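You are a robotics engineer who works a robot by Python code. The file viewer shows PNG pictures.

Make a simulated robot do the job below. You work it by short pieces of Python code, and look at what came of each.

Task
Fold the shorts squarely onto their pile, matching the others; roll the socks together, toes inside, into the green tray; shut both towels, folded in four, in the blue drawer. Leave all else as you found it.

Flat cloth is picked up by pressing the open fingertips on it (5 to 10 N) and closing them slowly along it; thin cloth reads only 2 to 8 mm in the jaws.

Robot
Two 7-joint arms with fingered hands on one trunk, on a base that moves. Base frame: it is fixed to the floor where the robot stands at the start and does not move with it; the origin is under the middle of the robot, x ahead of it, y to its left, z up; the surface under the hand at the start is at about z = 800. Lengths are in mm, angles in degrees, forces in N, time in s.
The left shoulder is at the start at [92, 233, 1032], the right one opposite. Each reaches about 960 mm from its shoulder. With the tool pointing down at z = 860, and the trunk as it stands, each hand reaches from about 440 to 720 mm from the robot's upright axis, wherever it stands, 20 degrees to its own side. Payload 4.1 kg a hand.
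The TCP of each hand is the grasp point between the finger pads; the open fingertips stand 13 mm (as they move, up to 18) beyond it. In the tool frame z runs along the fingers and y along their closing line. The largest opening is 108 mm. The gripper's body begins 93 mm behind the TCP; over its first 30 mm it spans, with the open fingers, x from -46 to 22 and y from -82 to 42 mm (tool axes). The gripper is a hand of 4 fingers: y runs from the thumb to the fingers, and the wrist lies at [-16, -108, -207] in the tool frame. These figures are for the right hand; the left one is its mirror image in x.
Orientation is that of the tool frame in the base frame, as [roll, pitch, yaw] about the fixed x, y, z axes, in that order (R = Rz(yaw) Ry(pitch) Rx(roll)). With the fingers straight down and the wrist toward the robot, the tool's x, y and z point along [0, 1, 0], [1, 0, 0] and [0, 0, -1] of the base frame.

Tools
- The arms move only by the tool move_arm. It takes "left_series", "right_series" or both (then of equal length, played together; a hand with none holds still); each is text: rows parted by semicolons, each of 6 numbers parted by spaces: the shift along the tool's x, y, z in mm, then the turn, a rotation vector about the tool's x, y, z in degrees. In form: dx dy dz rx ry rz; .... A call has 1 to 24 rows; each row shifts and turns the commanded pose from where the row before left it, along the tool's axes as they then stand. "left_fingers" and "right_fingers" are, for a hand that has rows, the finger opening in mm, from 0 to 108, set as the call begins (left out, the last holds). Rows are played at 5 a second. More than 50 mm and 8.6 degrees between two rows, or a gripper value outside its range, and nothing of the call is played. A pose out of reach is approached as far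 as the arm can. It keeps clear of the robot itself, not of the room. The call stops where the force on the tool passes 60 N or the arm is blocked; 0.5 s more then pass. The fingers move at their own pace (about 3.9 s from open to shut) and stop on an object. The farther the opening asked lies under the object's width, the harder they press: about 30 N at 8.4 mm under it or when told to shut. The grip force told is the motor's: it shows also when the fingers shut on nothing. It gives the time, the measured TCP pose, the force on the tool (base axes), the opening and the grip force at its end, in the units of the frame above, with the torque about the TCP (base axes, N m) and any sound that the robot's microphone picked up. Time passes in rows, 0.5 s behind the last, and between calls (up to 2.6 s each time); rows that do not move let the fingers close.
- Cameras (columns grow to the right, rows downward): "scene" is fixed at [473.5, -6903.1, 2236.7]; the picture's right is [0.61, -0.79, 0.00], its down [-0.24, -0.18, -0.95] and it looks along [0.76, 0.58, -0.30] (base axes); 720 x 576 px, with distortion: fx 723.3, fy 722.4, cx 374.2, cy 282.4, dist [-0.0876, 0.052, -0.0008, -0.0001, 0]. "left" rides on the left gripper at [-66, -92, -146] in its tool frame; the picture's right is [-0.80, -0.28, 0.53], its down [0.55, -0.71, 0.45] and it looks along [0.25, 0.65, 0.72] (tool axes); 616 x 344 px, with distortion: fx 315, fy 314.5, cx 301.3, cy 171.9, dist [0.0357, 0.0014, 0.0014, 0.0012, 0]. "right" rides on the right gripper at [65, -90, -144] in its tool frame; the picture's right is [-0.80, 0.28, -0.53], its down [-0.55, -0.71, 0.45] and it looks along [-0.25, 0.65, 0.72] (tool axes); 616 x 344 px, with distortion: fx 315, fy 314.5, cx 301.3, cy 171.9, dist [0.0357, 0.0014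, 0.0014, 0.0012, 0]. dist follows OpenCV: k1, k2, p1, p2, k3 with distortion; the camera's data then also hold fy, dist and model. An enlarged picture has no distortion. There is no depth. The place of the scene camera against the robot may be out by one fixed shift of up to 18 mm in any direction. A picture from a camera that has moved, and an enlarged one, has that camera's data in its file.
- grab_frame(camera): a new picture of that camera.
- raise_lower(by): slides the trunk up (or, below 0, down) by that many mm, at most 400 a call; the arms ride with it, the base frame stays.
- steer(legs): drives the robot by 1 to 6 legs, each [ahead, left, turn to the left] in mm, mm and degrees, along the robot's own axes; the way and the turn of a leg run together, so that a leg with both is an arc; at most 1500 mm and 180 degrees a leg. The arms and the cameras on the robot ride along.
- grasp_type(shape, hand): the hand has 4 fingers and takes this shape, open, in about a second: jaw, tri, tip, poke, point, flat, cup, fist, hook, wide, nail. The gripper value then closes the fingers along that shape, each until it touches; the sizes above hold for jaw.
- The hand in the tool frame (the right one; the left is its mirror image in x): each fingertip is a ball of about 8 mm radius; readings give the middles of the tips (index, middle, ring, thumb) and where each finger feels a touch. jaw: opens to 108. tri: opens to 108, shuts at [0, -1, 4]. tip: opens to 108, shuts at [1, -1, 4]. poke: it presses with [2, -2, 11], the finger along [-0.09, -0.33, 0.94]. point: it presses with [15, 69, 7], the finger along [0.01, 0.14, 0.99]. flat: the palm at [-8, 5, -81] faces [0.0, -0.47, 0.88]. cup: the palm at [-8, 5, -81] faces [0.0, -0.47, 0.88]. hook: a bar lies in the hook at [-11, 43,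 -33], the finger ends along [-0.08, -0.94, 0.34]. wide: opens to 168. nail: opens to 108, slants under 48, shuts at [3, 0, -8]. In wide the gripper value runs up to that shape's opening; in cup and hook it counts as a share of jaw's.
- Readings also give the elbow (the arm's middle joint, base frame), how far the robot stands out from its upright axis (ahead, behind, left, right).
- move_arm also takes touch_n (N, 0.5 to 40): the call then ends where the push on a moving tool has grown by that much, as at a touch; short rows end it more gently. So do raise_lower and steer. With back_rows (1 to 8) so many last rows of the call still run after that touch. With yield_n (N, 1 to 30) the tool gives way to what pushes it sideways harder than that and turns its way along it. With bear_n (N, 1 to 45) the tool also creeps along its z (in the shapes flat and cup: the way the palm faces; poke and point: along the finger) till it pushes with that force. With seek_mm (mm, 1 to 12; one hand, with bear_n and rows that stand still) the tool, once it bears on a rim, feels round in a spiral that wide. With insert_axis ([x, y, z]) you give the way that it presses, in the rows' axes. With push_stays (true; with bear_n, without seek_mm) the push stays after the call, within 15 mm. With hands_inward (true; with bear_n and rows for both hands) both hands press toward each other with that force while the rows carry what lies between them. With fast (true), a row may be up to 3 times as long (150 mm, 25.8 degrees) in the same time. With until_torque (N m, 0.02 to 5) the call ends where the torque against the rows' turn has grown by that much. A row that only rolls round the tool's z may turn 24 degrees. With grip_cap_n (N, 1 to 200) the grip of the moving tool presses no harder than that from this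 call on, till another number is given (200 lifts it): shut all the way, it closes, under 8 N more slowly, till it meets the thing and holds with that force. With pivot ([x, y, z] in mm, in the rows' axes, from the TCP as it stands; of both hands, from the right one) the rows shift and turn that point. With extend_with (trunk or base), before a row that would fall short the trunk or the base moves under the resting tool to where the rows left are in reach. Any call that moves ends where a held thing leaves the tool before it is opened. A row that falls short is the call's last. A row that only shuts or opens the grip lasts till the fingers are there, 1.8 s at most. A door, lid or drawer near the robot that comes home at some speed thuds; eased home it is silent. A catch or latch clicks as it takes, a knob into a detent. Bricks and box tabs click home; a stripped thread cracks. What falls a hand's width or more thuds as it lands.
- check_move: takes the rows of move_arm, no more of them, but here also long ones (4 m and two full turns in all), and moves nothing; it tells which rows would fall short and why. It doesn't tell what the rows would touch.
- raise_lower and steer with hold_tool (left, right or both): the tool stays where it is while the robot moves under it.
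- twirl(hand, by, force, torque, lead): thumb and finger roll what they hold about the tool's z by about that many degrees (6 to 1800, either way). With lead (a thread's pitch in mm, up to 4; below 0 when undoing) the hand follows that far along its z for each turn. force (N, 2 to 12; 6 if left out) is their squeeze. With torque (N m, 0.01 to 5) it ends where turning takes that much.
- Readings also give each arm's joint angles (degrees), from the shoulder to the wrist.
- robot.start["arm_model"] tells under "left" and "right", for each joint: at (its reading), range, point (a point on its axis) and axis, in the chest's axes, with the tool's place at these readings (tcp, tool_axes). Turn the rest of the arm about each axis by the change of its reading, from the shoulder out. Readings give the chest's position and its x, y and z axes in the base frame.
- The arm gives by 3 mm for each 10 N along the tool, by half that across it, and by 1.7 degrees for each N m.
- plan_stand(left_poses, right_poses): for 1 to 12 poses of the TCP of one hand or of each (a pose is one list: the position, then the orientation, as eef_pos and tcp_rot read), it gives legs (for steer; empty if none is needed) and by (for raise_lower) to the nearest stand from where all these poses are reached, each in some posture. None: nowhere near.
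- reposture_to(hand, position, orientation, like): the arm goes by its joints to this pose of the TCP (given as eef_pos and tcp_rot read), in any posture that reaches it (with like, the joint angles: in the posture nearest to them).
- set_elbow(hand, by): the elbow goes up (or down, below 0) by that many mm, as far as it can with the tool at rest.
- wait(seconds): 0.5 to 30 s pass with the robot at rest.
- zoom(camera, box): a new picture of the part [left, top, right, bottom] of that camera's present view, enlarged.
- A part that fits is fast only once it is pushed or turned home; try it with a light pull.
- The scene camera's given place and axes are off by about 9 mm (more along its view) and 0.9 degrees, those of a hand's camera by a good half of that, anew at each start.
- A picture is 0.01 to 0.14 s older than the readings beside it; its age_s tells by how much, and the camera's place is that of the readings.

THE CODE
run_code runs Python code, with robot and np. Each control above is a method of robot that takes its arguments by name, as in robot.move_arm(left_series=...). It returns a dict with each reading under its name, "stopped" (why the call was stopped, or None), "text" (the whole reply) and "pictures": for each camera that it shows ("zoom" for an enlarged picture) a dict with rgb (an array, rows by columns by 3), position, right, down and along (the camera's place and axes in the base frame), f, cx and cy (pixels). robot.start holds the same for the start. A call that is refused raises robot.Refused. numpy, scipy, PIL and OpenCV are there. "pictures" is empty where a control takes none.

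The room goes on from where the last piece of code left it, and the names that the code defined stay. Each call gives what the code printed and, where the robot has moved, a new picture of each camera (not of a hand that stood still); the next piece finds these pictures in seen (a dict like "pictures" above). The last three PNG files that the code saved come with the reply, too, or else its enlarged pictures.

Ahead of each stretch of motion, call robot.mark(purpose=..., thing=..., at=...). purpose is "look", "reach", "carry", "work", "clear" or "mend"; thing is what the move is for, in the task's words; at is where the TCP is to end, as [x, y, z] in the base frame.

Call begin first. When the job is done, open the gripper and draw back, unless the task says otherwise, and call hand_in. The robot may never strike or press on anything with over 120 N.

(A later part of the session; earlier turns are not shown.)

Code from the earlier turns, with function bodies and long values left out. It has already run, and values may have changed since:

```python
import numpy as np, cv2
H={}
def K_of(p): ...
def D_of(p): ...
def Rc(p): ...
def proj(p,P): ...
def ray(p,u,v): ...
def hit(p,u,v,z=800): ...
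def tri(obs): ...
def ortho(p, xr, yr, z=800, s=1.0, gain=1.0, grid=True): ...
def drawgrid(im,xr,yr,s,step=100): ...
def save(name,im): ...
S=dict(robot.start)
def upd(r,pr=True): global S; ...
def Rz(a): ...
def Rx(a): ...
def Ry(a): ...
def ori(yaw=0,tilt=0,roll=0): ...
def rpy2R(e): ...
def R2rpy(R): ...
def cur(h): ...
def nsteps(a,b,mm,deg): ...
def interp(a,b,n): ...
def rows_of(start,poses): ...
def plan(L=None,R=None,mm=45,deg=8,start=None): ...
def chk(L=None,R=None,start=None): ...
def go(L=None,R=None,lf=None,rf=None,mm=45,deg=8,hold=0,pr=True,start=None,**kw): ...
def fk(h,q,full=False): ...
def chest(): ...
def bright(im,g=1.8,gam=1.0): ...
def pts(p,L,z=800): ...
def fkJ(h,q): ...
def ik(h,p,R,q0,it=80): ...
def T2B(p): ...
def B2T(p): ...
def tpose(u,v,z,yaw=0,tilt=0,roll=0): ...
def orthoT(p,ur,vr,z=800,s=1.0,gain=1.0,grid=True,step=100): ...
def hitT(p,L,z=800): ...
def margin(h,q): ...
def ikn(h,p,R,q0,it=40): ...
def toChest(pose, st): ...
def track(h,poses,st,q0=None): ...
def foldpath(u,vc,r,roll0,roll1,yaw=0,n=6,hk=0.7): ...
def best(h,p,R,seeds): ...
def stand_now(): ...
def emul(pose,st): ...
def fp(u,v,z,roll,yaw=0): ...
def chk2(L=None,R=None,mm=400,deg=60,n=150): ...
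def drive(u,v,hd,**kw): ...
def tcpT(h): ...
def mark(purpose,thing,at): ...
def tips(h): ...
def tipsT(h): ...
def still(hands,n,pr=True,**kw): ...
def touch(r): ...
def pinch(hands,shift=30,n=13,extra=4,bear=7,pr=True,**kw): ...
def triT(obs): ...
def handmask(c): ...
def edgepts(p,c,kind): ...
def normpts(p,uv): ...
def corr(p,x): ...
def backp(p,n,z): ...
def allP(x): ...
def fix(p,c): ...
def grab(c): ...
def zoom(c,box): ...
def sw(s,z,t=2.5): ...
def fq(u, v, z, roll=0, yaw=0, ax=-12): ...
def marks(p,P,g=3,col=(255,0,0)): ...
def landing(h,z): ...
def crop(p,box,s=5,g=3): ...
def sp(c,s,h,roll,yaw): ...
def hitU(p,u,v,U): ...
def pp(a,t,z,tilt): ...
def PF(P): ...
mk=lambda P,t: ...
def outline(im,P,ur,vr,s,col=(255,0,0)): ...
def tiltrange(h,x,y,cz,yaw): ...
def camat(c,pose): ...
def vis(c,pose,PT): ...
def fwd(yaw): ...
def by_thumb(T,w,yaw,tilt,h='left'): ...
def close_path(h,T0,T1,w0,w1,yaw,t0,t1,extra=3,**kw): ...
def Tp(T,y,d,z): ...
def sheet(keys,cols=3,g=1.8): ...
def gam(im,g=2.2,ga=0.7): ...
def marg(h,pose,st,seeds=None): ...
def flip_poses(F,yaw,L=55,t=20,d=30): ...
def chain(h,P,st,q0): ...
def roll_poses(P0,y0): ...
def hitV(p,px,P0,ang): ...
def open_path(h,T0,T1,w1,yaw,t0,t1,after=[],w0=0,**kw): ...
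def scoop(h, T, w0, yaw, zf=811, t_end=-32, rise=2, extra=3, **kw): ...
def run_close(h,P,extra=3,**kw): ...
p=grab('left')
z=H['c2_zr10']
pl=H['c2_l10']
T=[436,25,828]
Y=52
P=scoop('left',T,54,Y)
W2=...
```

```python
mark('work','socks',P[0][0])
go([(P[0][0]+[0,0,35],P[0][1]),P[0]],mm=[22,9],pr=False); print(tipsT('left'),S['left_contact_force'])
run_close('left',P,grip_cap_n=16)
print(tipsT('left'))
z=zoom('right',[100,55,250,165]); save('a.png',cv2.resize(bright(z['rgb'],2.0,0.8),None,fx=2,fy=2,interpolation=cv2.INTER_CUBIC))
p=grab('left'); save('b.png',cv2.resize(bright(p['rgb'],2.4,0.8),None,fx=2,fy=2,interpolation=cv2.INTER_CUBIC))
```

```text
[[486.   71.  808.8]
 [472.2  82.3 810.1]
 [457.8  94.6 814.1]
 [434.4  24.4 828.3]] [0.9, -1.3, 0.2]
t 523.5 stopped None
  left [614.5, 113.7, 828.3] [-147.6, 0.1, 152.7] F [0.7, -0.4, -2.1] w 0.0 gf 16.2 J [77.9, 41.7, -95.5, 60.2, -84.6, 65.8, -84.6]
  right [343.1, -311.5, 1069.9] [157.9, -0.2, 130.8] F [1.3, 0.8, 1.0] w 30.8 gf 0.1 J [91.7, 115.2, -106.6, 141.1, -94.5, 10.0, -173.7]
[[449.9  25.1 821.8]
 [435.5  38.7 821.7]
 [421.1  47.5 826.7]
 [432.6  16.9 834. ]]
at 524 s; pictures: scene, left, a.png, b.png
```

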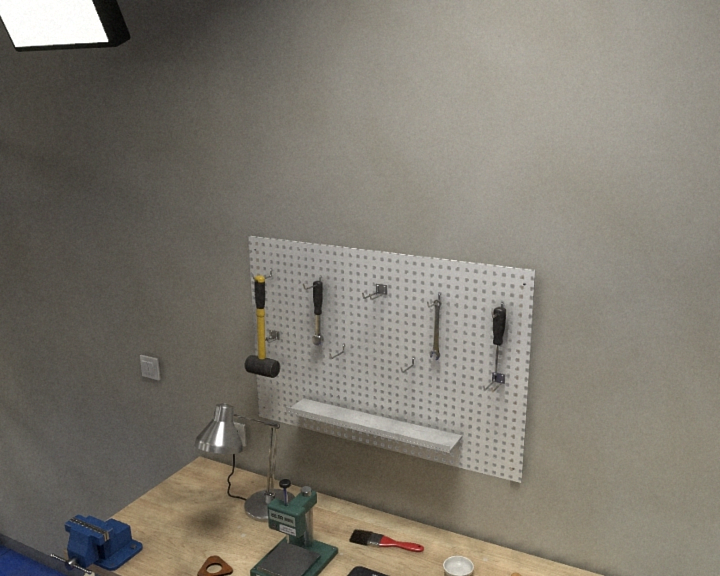

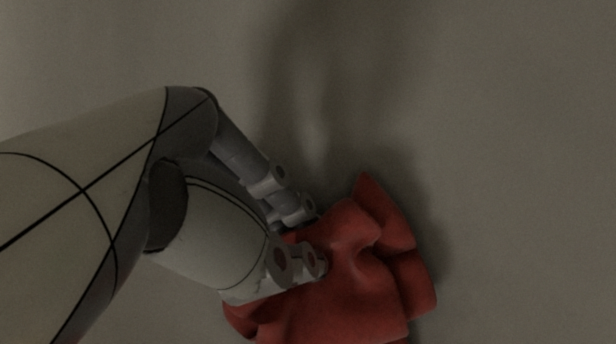

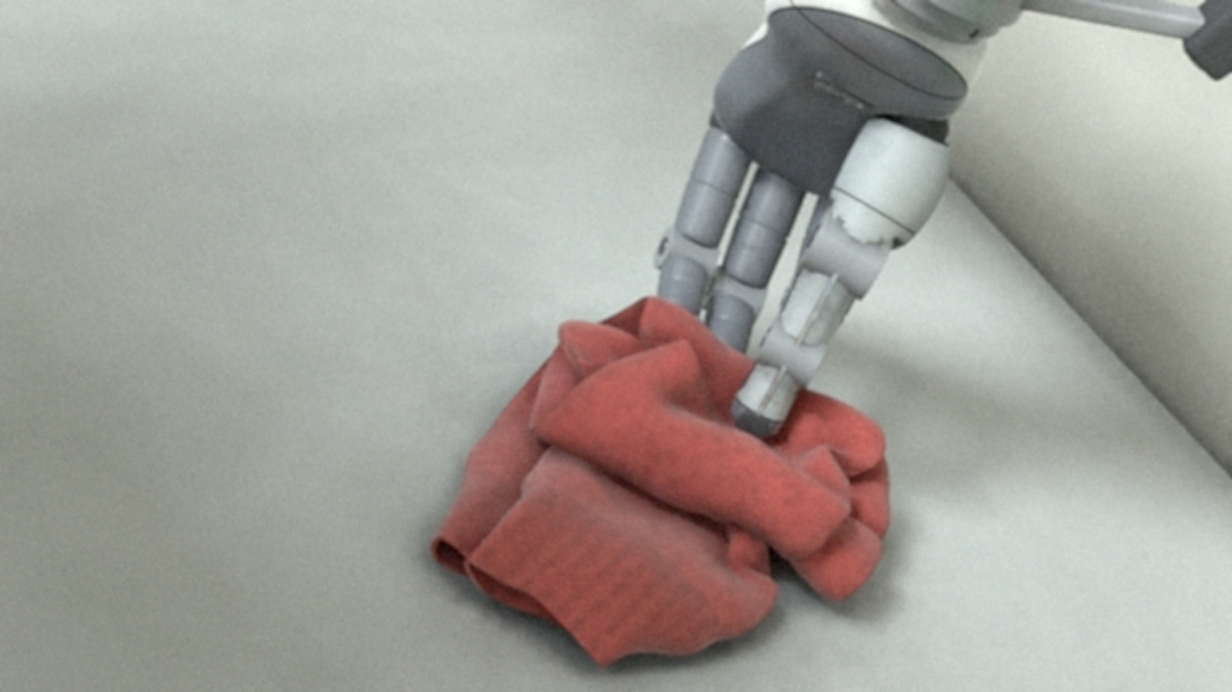

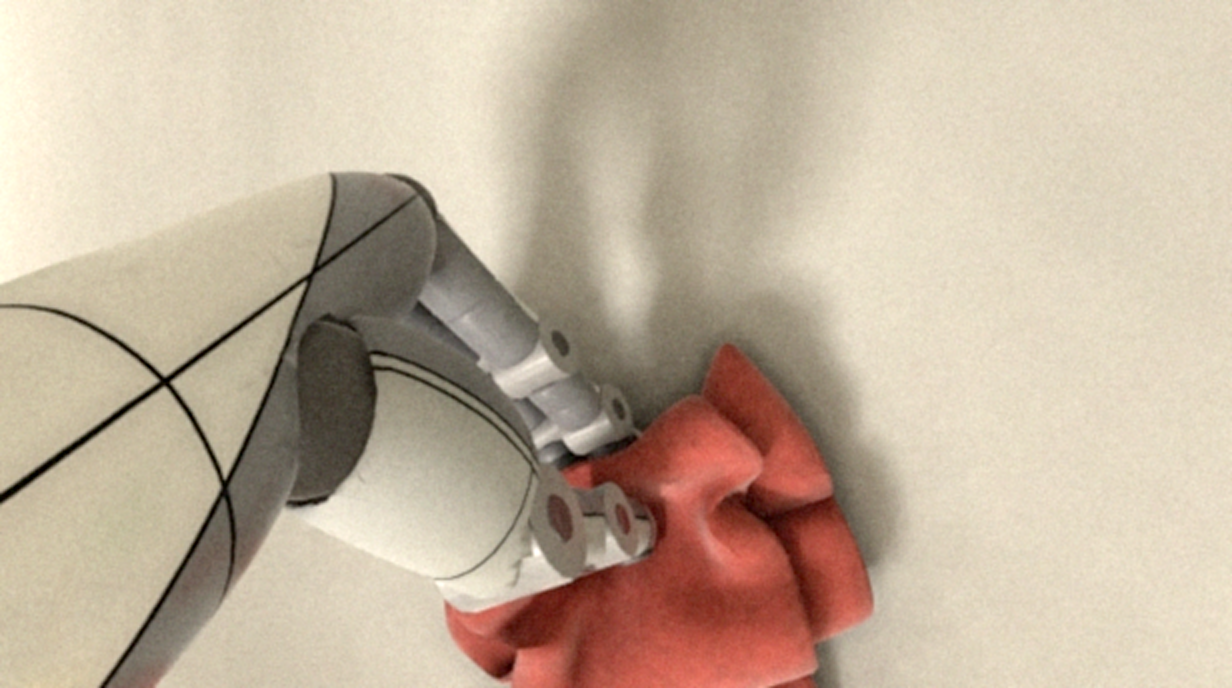

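```python
W2=[by_thumb([430,18,872],0,50,-8),by_thumb([400,-2,880],0,41,45),by_thumb([368,-22,858],0,33,45),by_thumb([361,-27,833],0,33,45)]
mark('work','socks',W2[-1][0])
go(W2,mm=[14,14,12,8]); print(tipsT('left'))
z=zoom('right',[100,55,250,165]); save('a.png',cv2.resize(bright(z['rgb'],2.0,0.8),None,fx=2,fy=2,interpolation=cv2.INTER_CUBIC))
z=zoom('left',[200,130,520,344]); save('b.png',cv2.resize(bright(z['rgb'],2.8,0.75),None,fx=2,fy=2,interpolation=cv2.INTER_CUBIC))
```

```text
t 527.8 stopped None
  left [549.7, 43.0, 840.6] [135.0, -0.3, 134.3] F [0.5, -0.9, -0.8] w 0.0 gf 16.3 J [92.8, 2.9, -127.4, 79.8, -128.3, 106.2, -27.0]
  right [343.1, -312.5, 1070.1] [157.8, -0.2, 130.9] F [0.9, 0.3, 1.8] w 30.8 gf 0.1 J [91.8, 115.1, -106.4, 141.1, -94.9, 10.3, -173.2]
[[375.3 -28.4 841.1]
 [367.7 -14.6 840. ]
 [351.5  -3.2 841. ]
 [359.2 -30.4 828.6]]
at 530 s; pictures: scene, left, a.png, b.png
```

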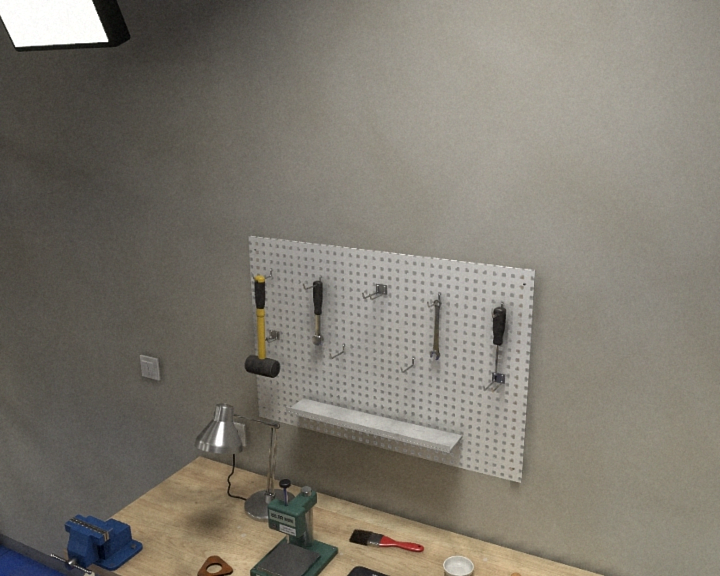

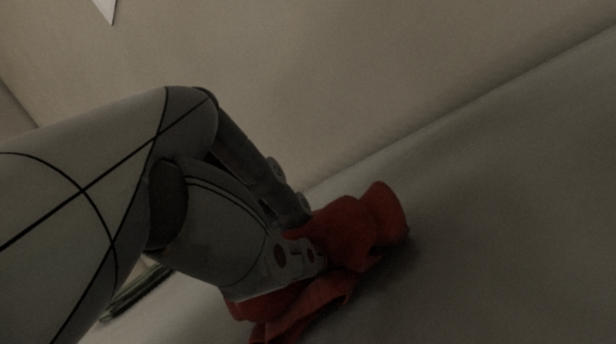

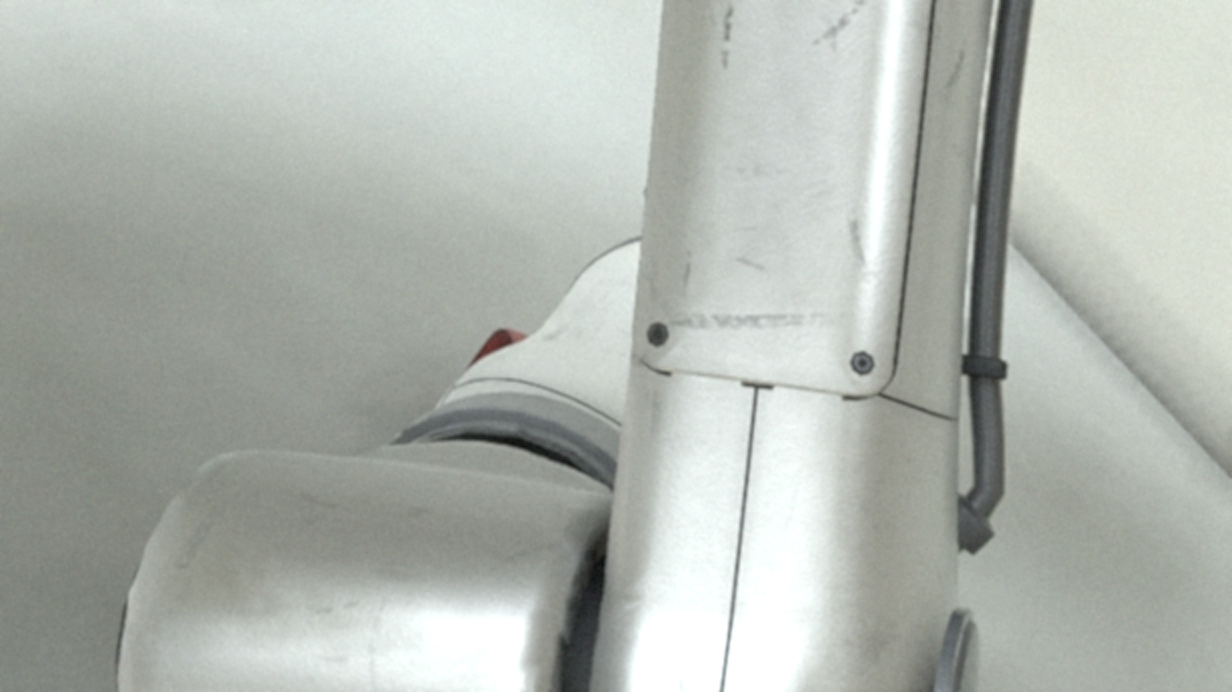

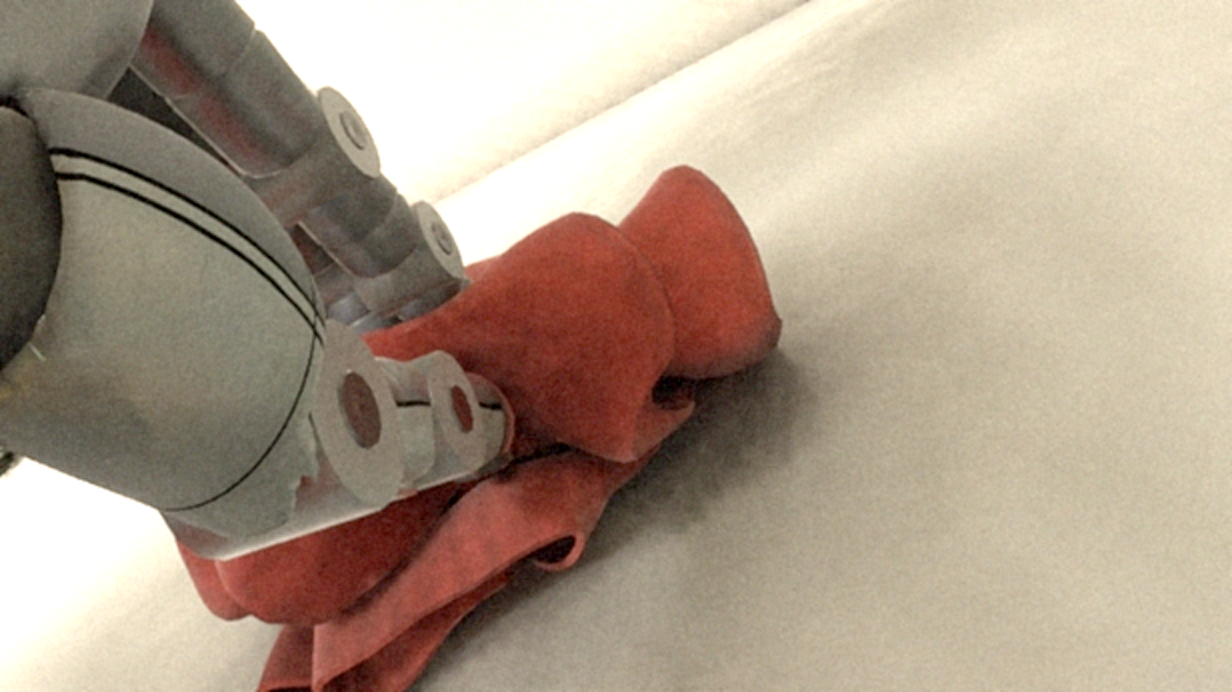

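```python
mark('work','socks',by_thumb([315,-55,900],100,30,-5)[0])
open_path('left',[361,-27,833],[324,-50,837],60,33,45,24)
go([by_thumb([322,-51,865],70,32,14),by_thumb([314,-52,905],100,30,-5)],lf=100,mm=12)
p=grab('left'); H['c2_l11']=p; save('b.png',orthoT(p,(250,490),(-140,100),z=828,s=3.5,gain=2.6,step=20))
z=zoom('right',[90,60,240,170]); H['c2_zr11']=z; save('a.png',cv2.resize(bright(z['rgb'],2.0,0.8),None,fx=2,fy=2,interpolation=cv2.INTER_CUBIC))
print(B2T(p['position']))
```

```text
t 533.0 stopped None
  left [538.9, 34.5, 855.4] [155.9, -0.3, 134.1] F [0.4, -1.9, -1.6] w 60.8 gf 0.0 J [97.7, 15.2, -118.7, 89.8, -122.4, 92.6, -32.5]
  right [343.1, -312.2, 1070.1] [157.8, -0.2, 130.9] F [0.9, 0.5, 2.0] w 30.8 gf 0.1 J [91.8, 115.1, -106.4, 141.1, -94.8, 10.2, -173.3]
t 534.5 stopped None
  left [549.2, 45.8, 903.0] [-175.0, 0.0, 131.1] F [2.2, 0.4, -1.7] w 98.8 gf 0.0 J [99.1, 36.5, -109.1, 91.7, -107.2, 71.1, -58.9]
  right [343.1, -311.6, 1069.9] [157.8, -0.2, 130.8] F [1.9, 0.7, 2.4] w 30.8 gf 0.1 J [91.7, 115.1, -106.5, 141.1, -94.6, 10.1, -173.6]
[ 330.01656357 -122.07280837 1056.98453962]
at 534 s; pictures: scene, left, b.png, a.png
```

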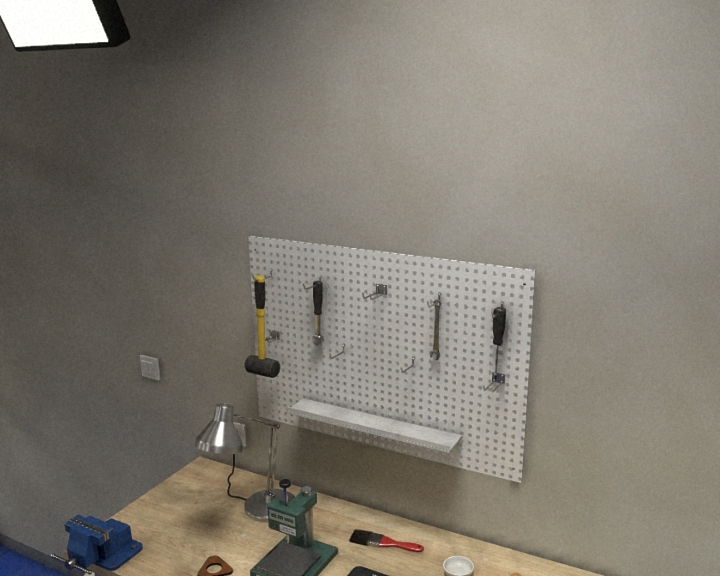

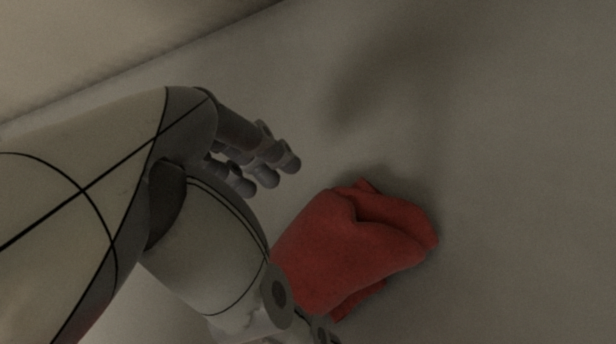

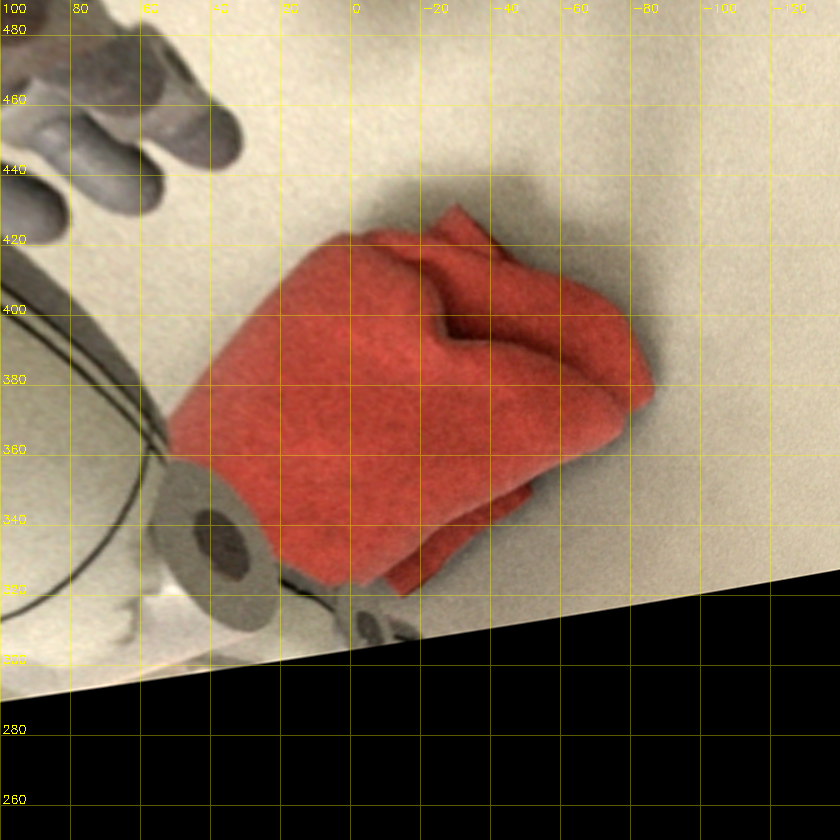

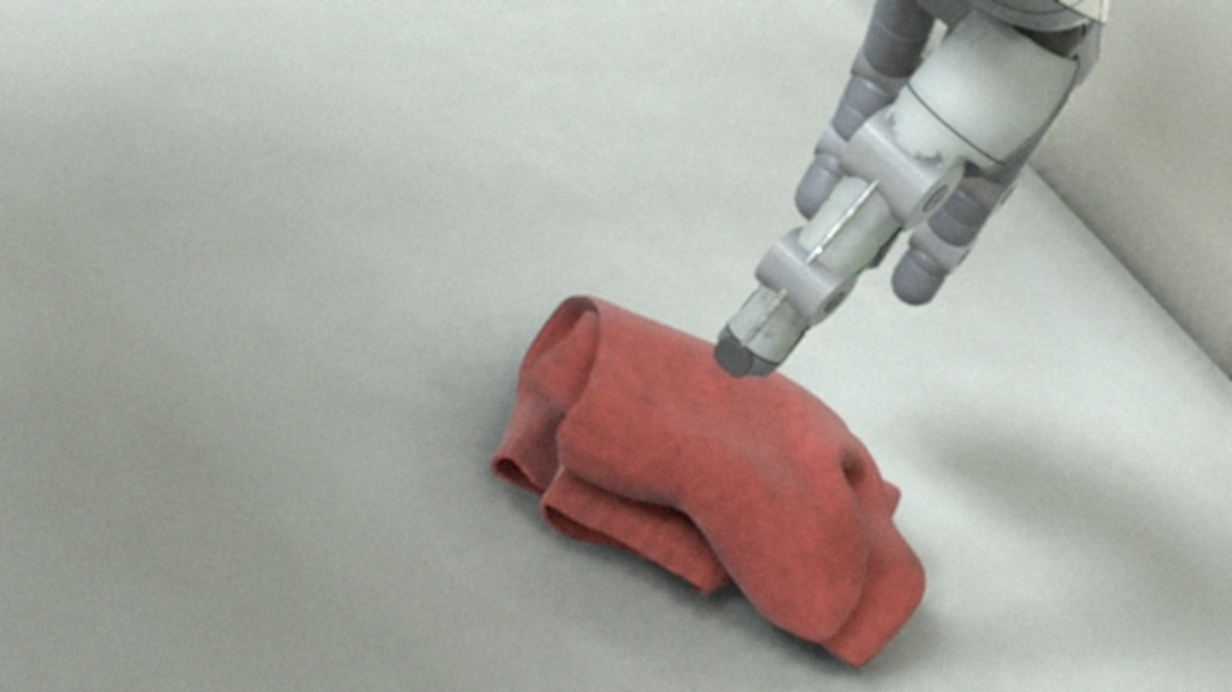

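```python
G=tpose(371,-10,817,36)
mark('reach','socks',G[0])
go([tpose(370,-10,865,36),G],lf=102,mm=[22,14],pr=False); print(tipsT('left'),S['left_contact_force'])
r=upd(robot.move_arm(left_series='; '.join(['0 0 0 0 0 0']*11),left_fingers=36,grip_cap_n=12))
z=zoom('right',[90,60,240,170]); save('a.png',cv2.resize(bright(z['rgb'],2.0,0.8),None,fx=2,fy=2,interpolation=cv2.INTER_CUBIC))
p=grab('left'); save('b.png',cv2.resize(bright(p['rgb'],2.4,0.8),None,fx=2,fy=2,interpolation=cv2.INTER_CUBIC))
for st in [(-268,-18,-45,1220),(-250,-50,-42,1220),(-268,-18,-50,1220)]:
    print(st,[round(marg('left',tpose(u,v,820,yw),st)[0]) for u,v,yw in [(585,-365,0),(585,-365,-12),(575,-350,0),(575,-350,10)]])
```

```text
[[424.7  17.3 811.9]
 [412.4  31.9 812.8]
 [402.7  47.  816.3]
 [319.1 -39.8 814.9]] [1.4, -0.2, -0.9]
t 540.0 stopped None
  left [552.2, 60.7, 817.3] [-179.9, -0.1, 136.9] F [1.4, -0.1, -0.1] w 27.2 gf 1.0 J [91.9, 29.4, -112.9, 85.6, -114.6, 72.3, -48.3]
  right [343.1, -311.9, 1070.0] [157.8, -0.2, 130.9] F [2.1, 0.6, 1.6] w 30.8 gf 0.0 J [91.7, 115.1, -106.4, 141.1, -94.7, 10.1, -173.5]
(-268, -18, -45, 1220) [15, 23, 28, 20]
(-250, -50, -42, 1220) [31, 35, 39, 34]
(-268, -18, -50, 1220) [29, 34, 37, 32]
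at 540 s; pictures: scene, left, a.png, b.png
```

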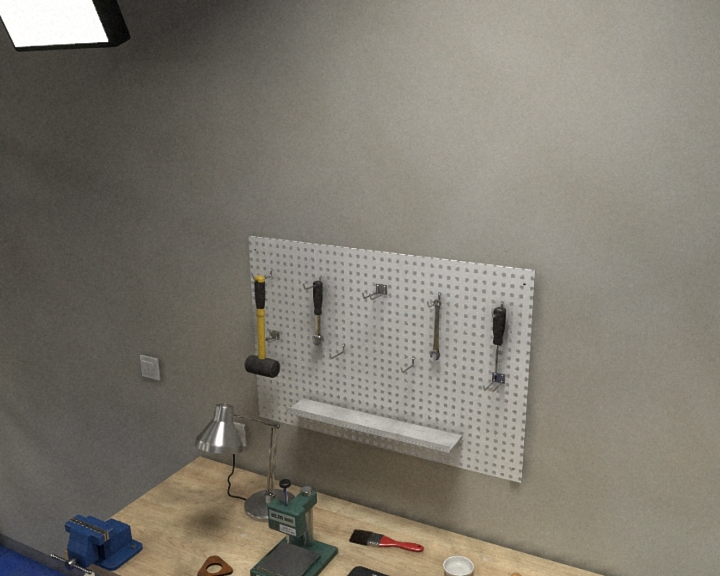

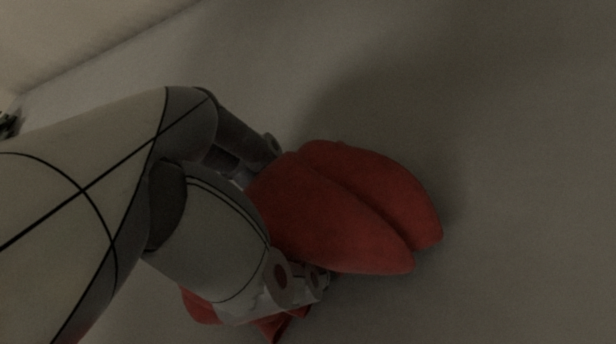

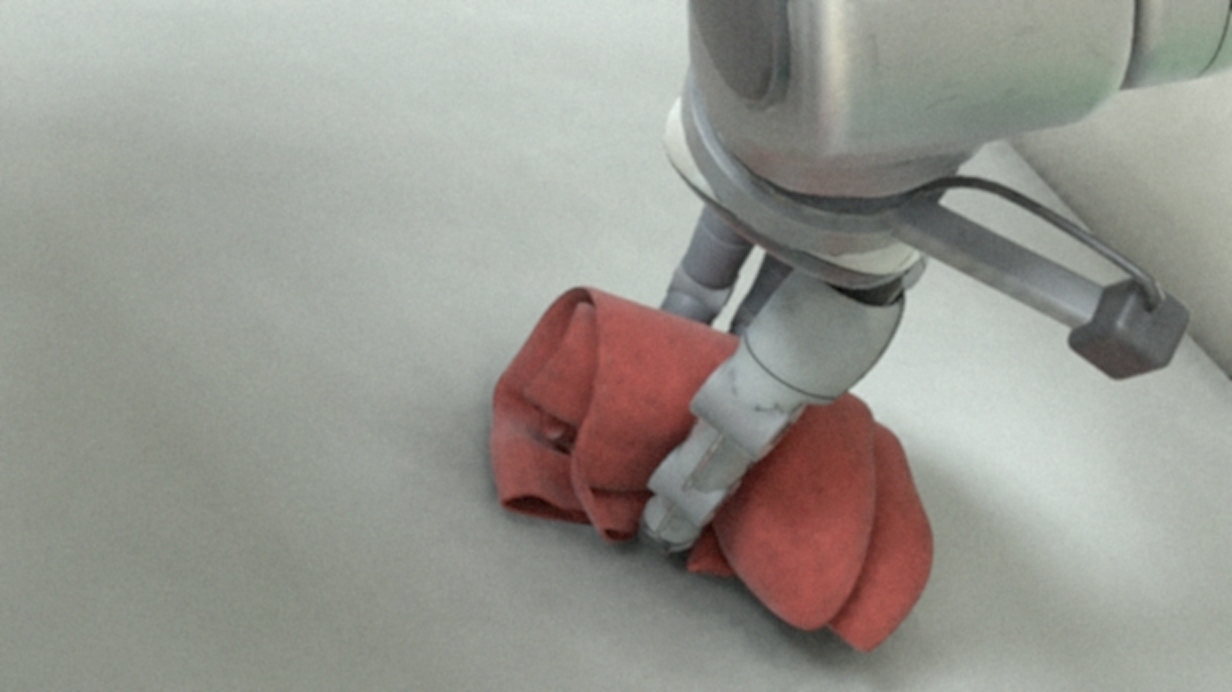

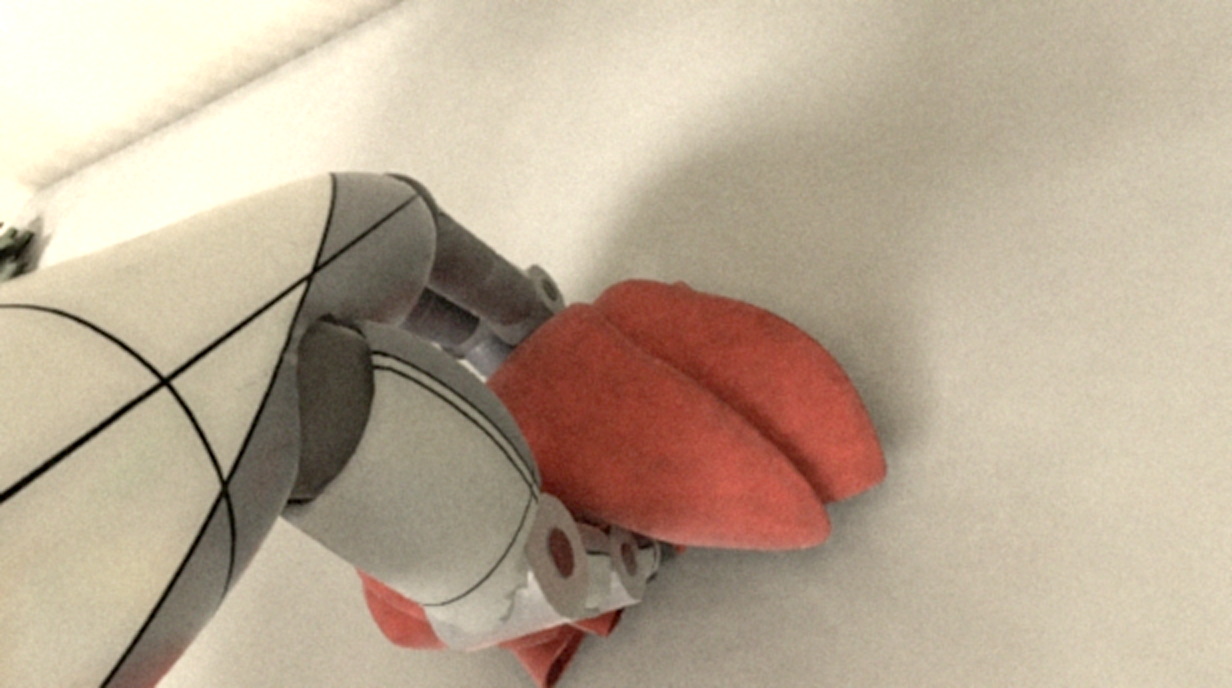

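```python
mark('carry','socks',T2B([585,-365,822]))
go([tpose(372,-10,850,36),tpose(440,50,930,36)],mm=[12,25])
z=zoom('right',[80,0,280,150]); save('a.png',cv2.resize(bright(z['rgb'],2.0,0.8),None,fx=2,fy=2,interpolation=cv2.INTER_CUBIC))
```

```text
t 542.1 stopped None
  left [607.8, 133.6, 930.3] [-179.8, 0.0, 137.3] F [0.9, -0.5, -1.6] w 27.2 gf 0.6 J [100.0, 42.6, -112.0, 85.3, -107.3, 70.4, -64.5]
  right [343.0, -311.3, 1070.0] [157.9, -0.1, 130.7] F [2.6, 0.7, 1.3] w 30.8 gf 0.0 J [91.6, 115.1, -106.5, 141.1, -94.6, 10.0, -173.7]
at 542 s; pictures: scene, left, a.png
```

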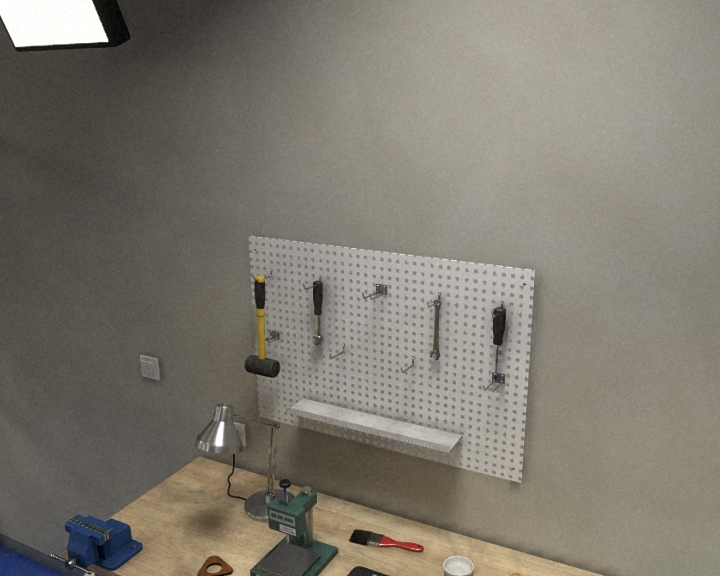

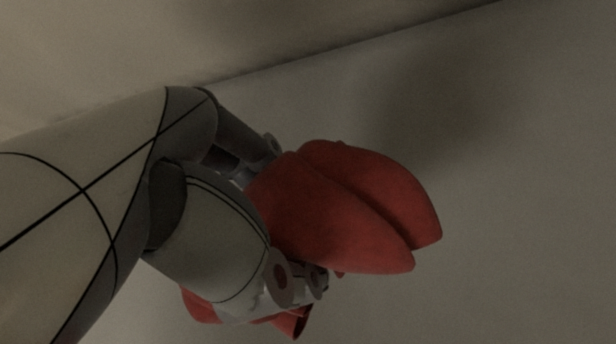

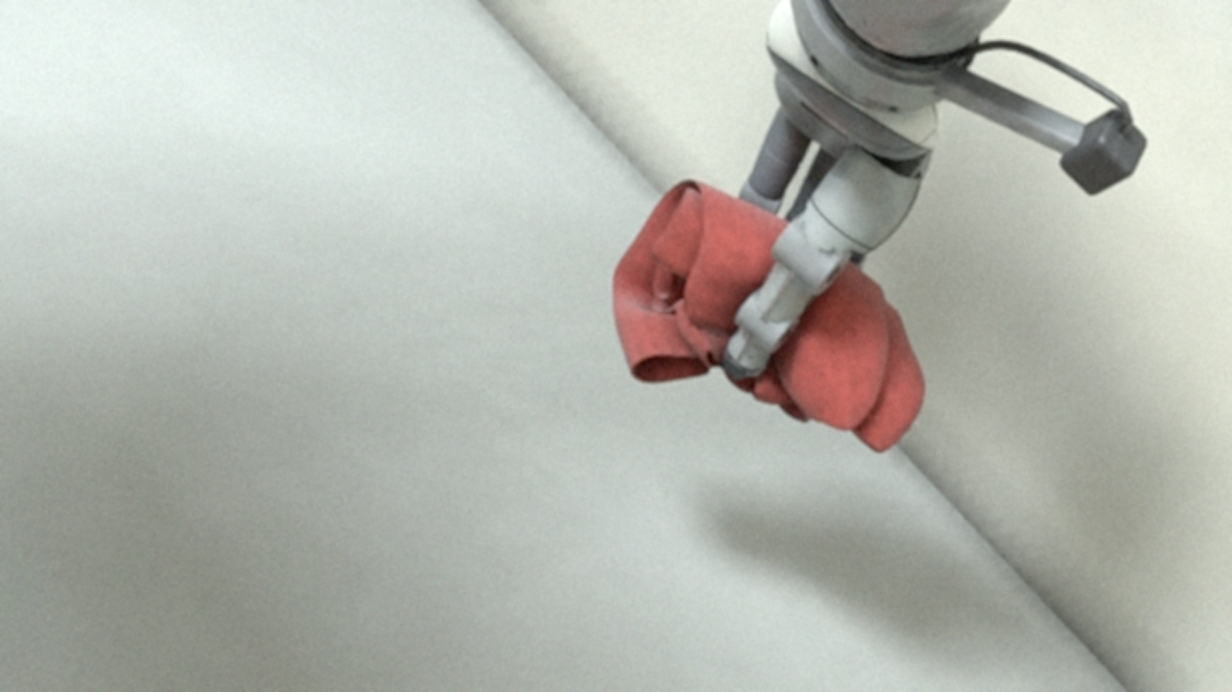

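```python
r=drive(-250,-50,-42)
print(tcpT('left'),tcpT('right'))
H['c2_l12']=grab('left'); H['c2_r12']=grab('right')
W=[tpose(560,-372,915,0),tpose(585,-374,865,-3)]
r=chk2(W+[tpose(587,-374,820,-3)],n=300)
if 'every row is in reach' in r['text']:
    go(W,mm=[35,20])
    p=grab('left'); H['c2_l13']=p
    save('a.png',cv2.resize(marks(p,landing('left',805),2.2),None,fx=2,fy=2,interpolation=cv2.INTER_CUBIC))
    save('b.png',np.vstack([cv2.resize(bright(H[k]['rgb'],2.0,0.8),None,fx=1.7,fy=1.7,interpolation=cv2.INTER_CUBIC) for k in ['c2_l12','c2_r12']]))
```

```text
drive None [-246.8  -54.9  -42.2 1219.2]
[ 384.3 -370.1  930.1] [-113.9 -511.8 1069.9]
    3 rows: every row is in reach
t 552.2 stopped None
  left [831.5, -255.8, 865.3] [-180.0, 0.0, 98.1] F [0.9, -0.8, -2.3] w 27.2 gf 0.8 J [83.4, 38.6, -106.5, 41.4, -100.7, 50.3, -106.8]
  right [172.1, -523.6, 1069.9] [157.8, -0.1, 98.4] F [0.9, -0.2, 2.4] w 30.8 gf 0.1 J [91.6, 115.2, -106.5, 141.2, -94.6, 10.0, -173.7]
at 553 s; pictures: scene, right, left, a.png, b.png
```

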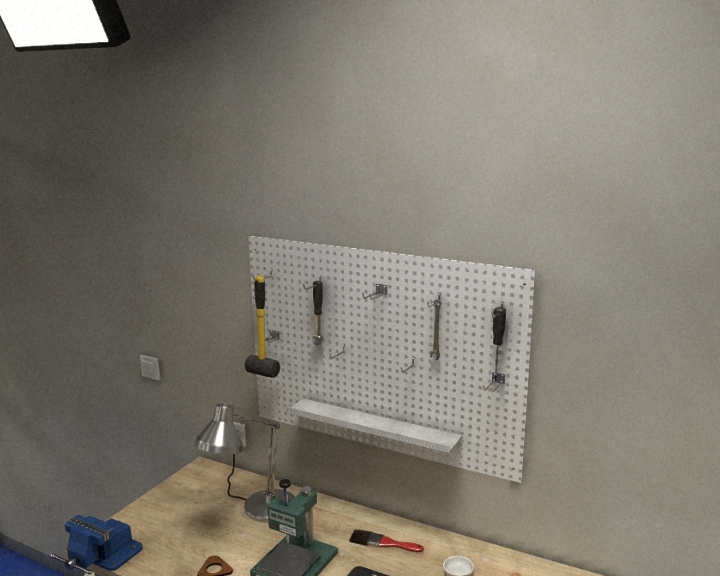

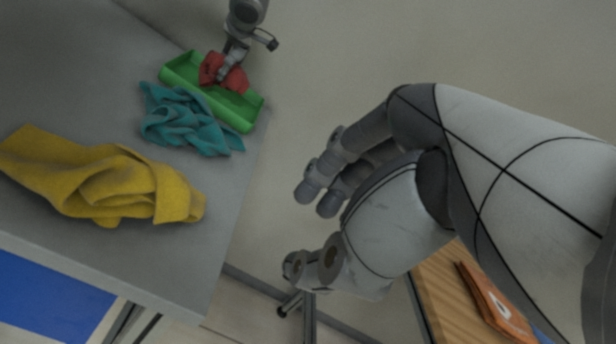

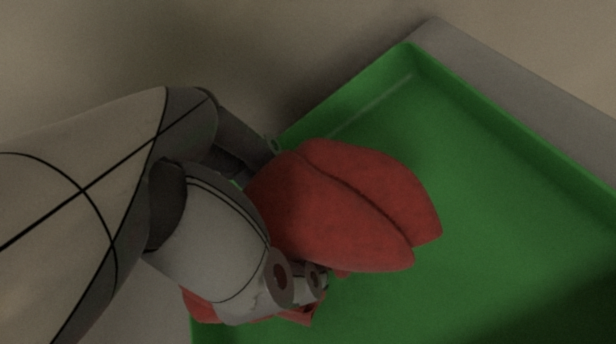

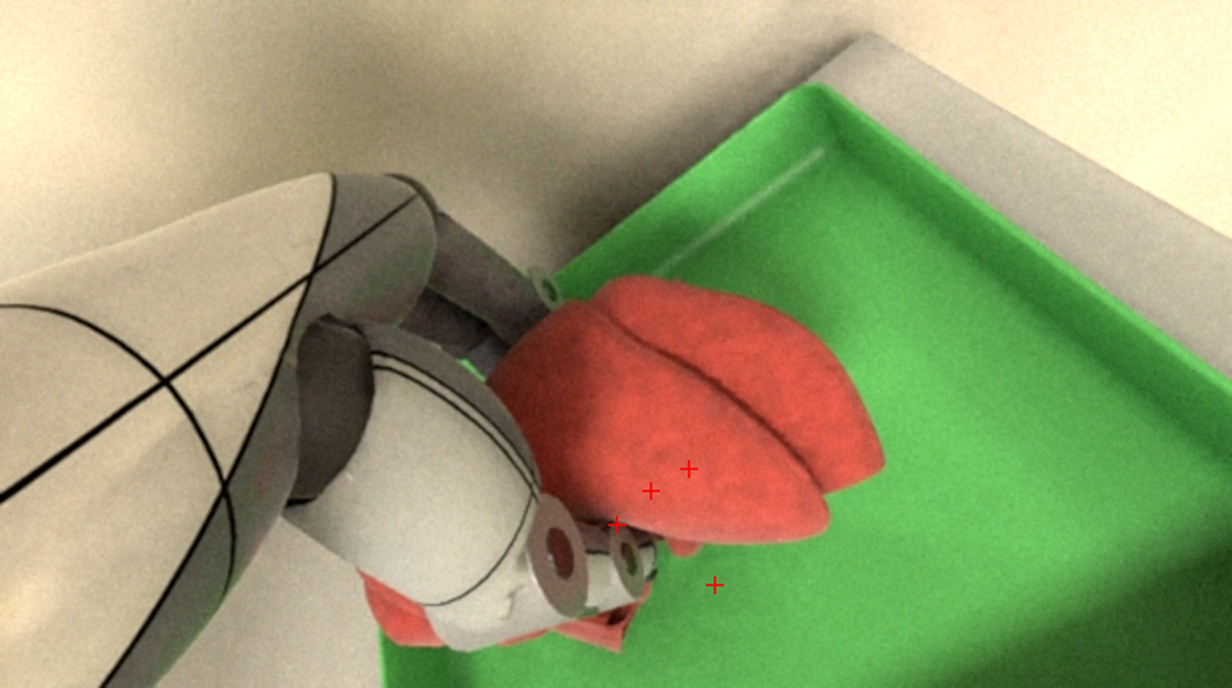

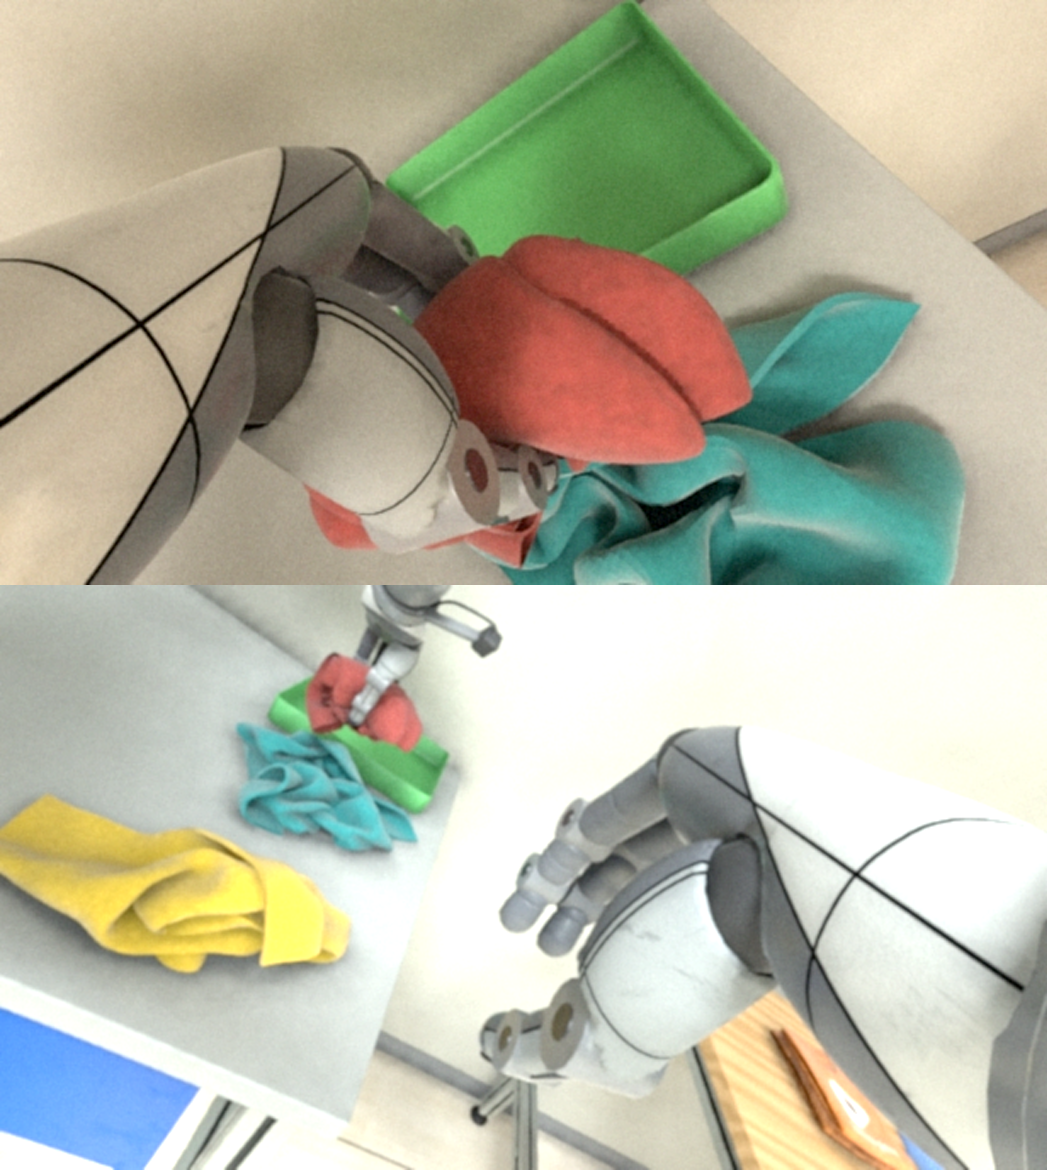

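```python
mark('carry','socks',T2B([594,-375,821]))
go([tpose(586,-374,840,-3),tpose(594,-375,821,-3)],mm=[14,7],pr=False)
mark('clear','socks',T2B([560,-350,990]))
r=upd(robot.move_arm(left_series='; '.join(['0 0 0 0 0 0']*11),left_fingers=96,grip_cap_n=200))
go([tpose(594,-375,875,-3),tpose(570,-345,985,-3,-18)],mm=[18,35])
p=grab('left'); H['c2_l14']=p
save('a.png',orthoT(p,(470,720),(-520,-240),z=828,s=3,gain=2.2,step=20))
z=zoom('right',[150,40,280,135]); H['c2_zr14']=z; save('b.png',cv2.resize(bright(z['rgb'],2.0,0.8),None,fx=2,fy=2,interpolation=cv2.INTER_CUBIC))
```

```text
t 558.1 stopped None
  left [841.1, -254.8, 821.2] [-180.0, 0.0, 98.2] F [1.7, 0.6, -0.8] w 93.8 gf 0.0 J [78.4, 33.9, -105.0, 31.6, -99.6, 46.9, -111.2]
  right [172.2, -523.7, 1069.9] [157.8, -0.2, 98.5] F [1.1, -0.2, 2.5] w 30.8 gf 0.1 J [91.6, 115.2, -106.5, 141.2, -94.6, 10.0, -173.7]
t 560.1 stopped None
  left [811.3, -229.2, 984.8] [-162.0, 0.0, 97.4] F [0.7, -1.6, -1.2] w 93.8 gf 0.0 J [87.6, 46.5, -95.8, 38.2, -83.0, 68.5, -131.1]
  right [172.6, -523.6, 1069.9] [157.9, -0.1, 98.4] F [2.0, 1.0, 2.0] w 30.8 gf 0.1 J [91.6, 115.2, -106.5, 141.1, -94.6, 10.0, -173.7]
at 560 s; pictures: scene, left, a.png, b.png
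```

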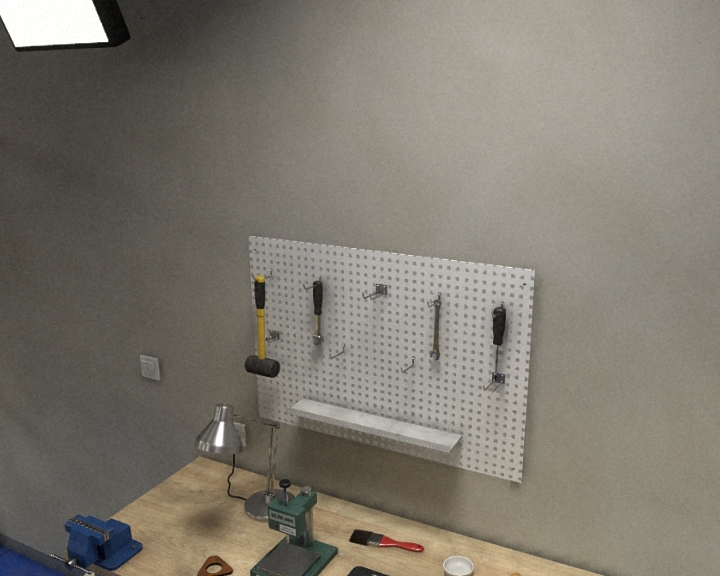

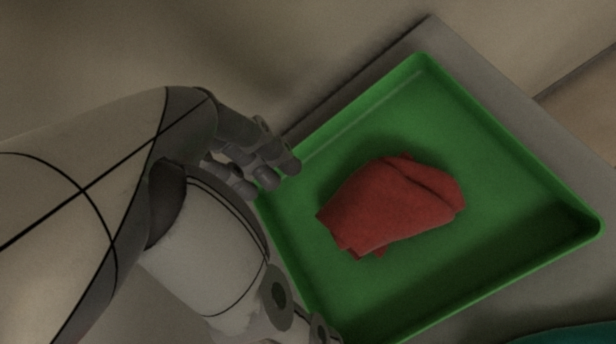

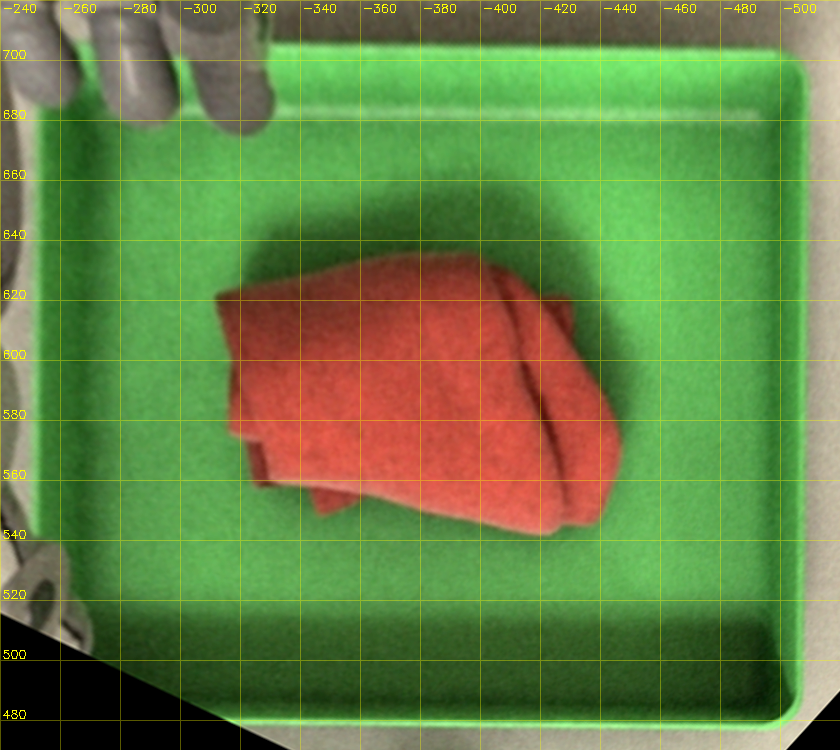

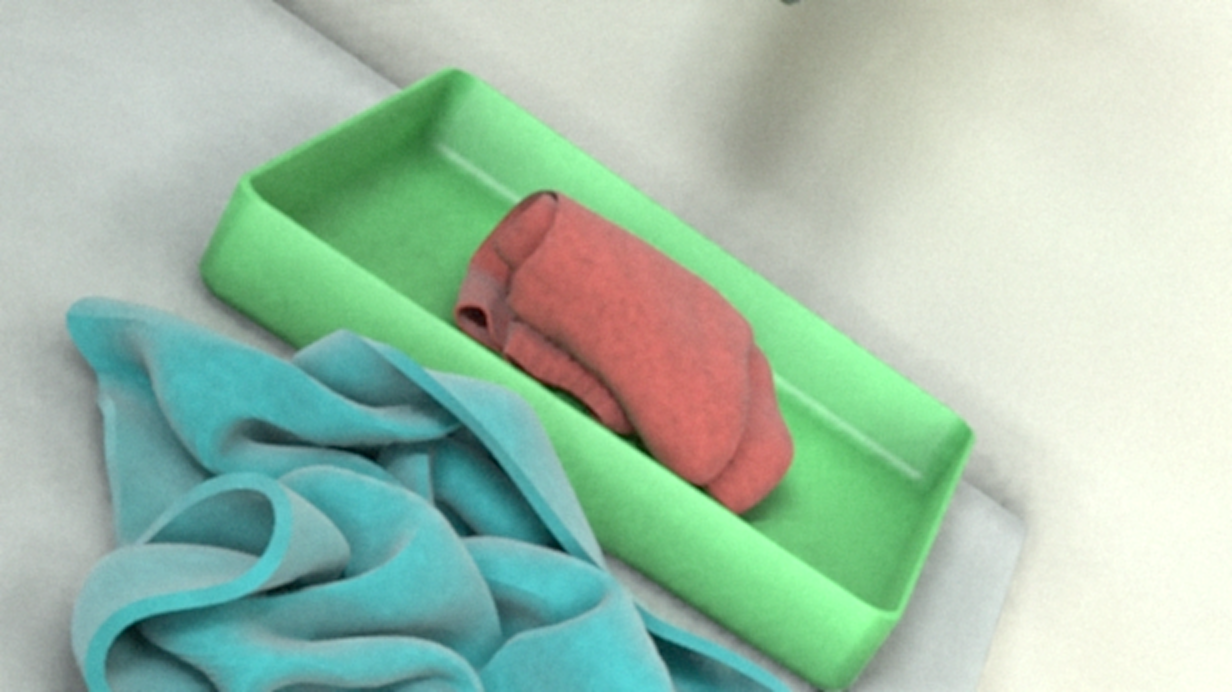

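```python
z=zoom('right',[0,110,220,240]); H['yel_z2']=z; save('a.png',cv2.resize(bright(z['rgb'],1.8,0.85),None,fx=2,fy=2,interpolation=cv2.INTER_CUBIC))
z=zoom('right',[128,72,258,165]); H['teal_z2']=z; save('b.png',cv2.resize(bright(z['rgb'],2.0,0.8),None,fx=2,fy=2,interpolation=cv2.INTER_CUBIC))
H['c2_r14']=grab('right')
save('c.png',np.vstack([cv2.resize(bright(H[k]['rgb'],1.6,0.85),(1232,690),interpolation=cv2.INTER_CUBIC) for k in ['yel_z','r0']]))
```

```text
at 560 s; pictures: a.png, b.png, c.png
```

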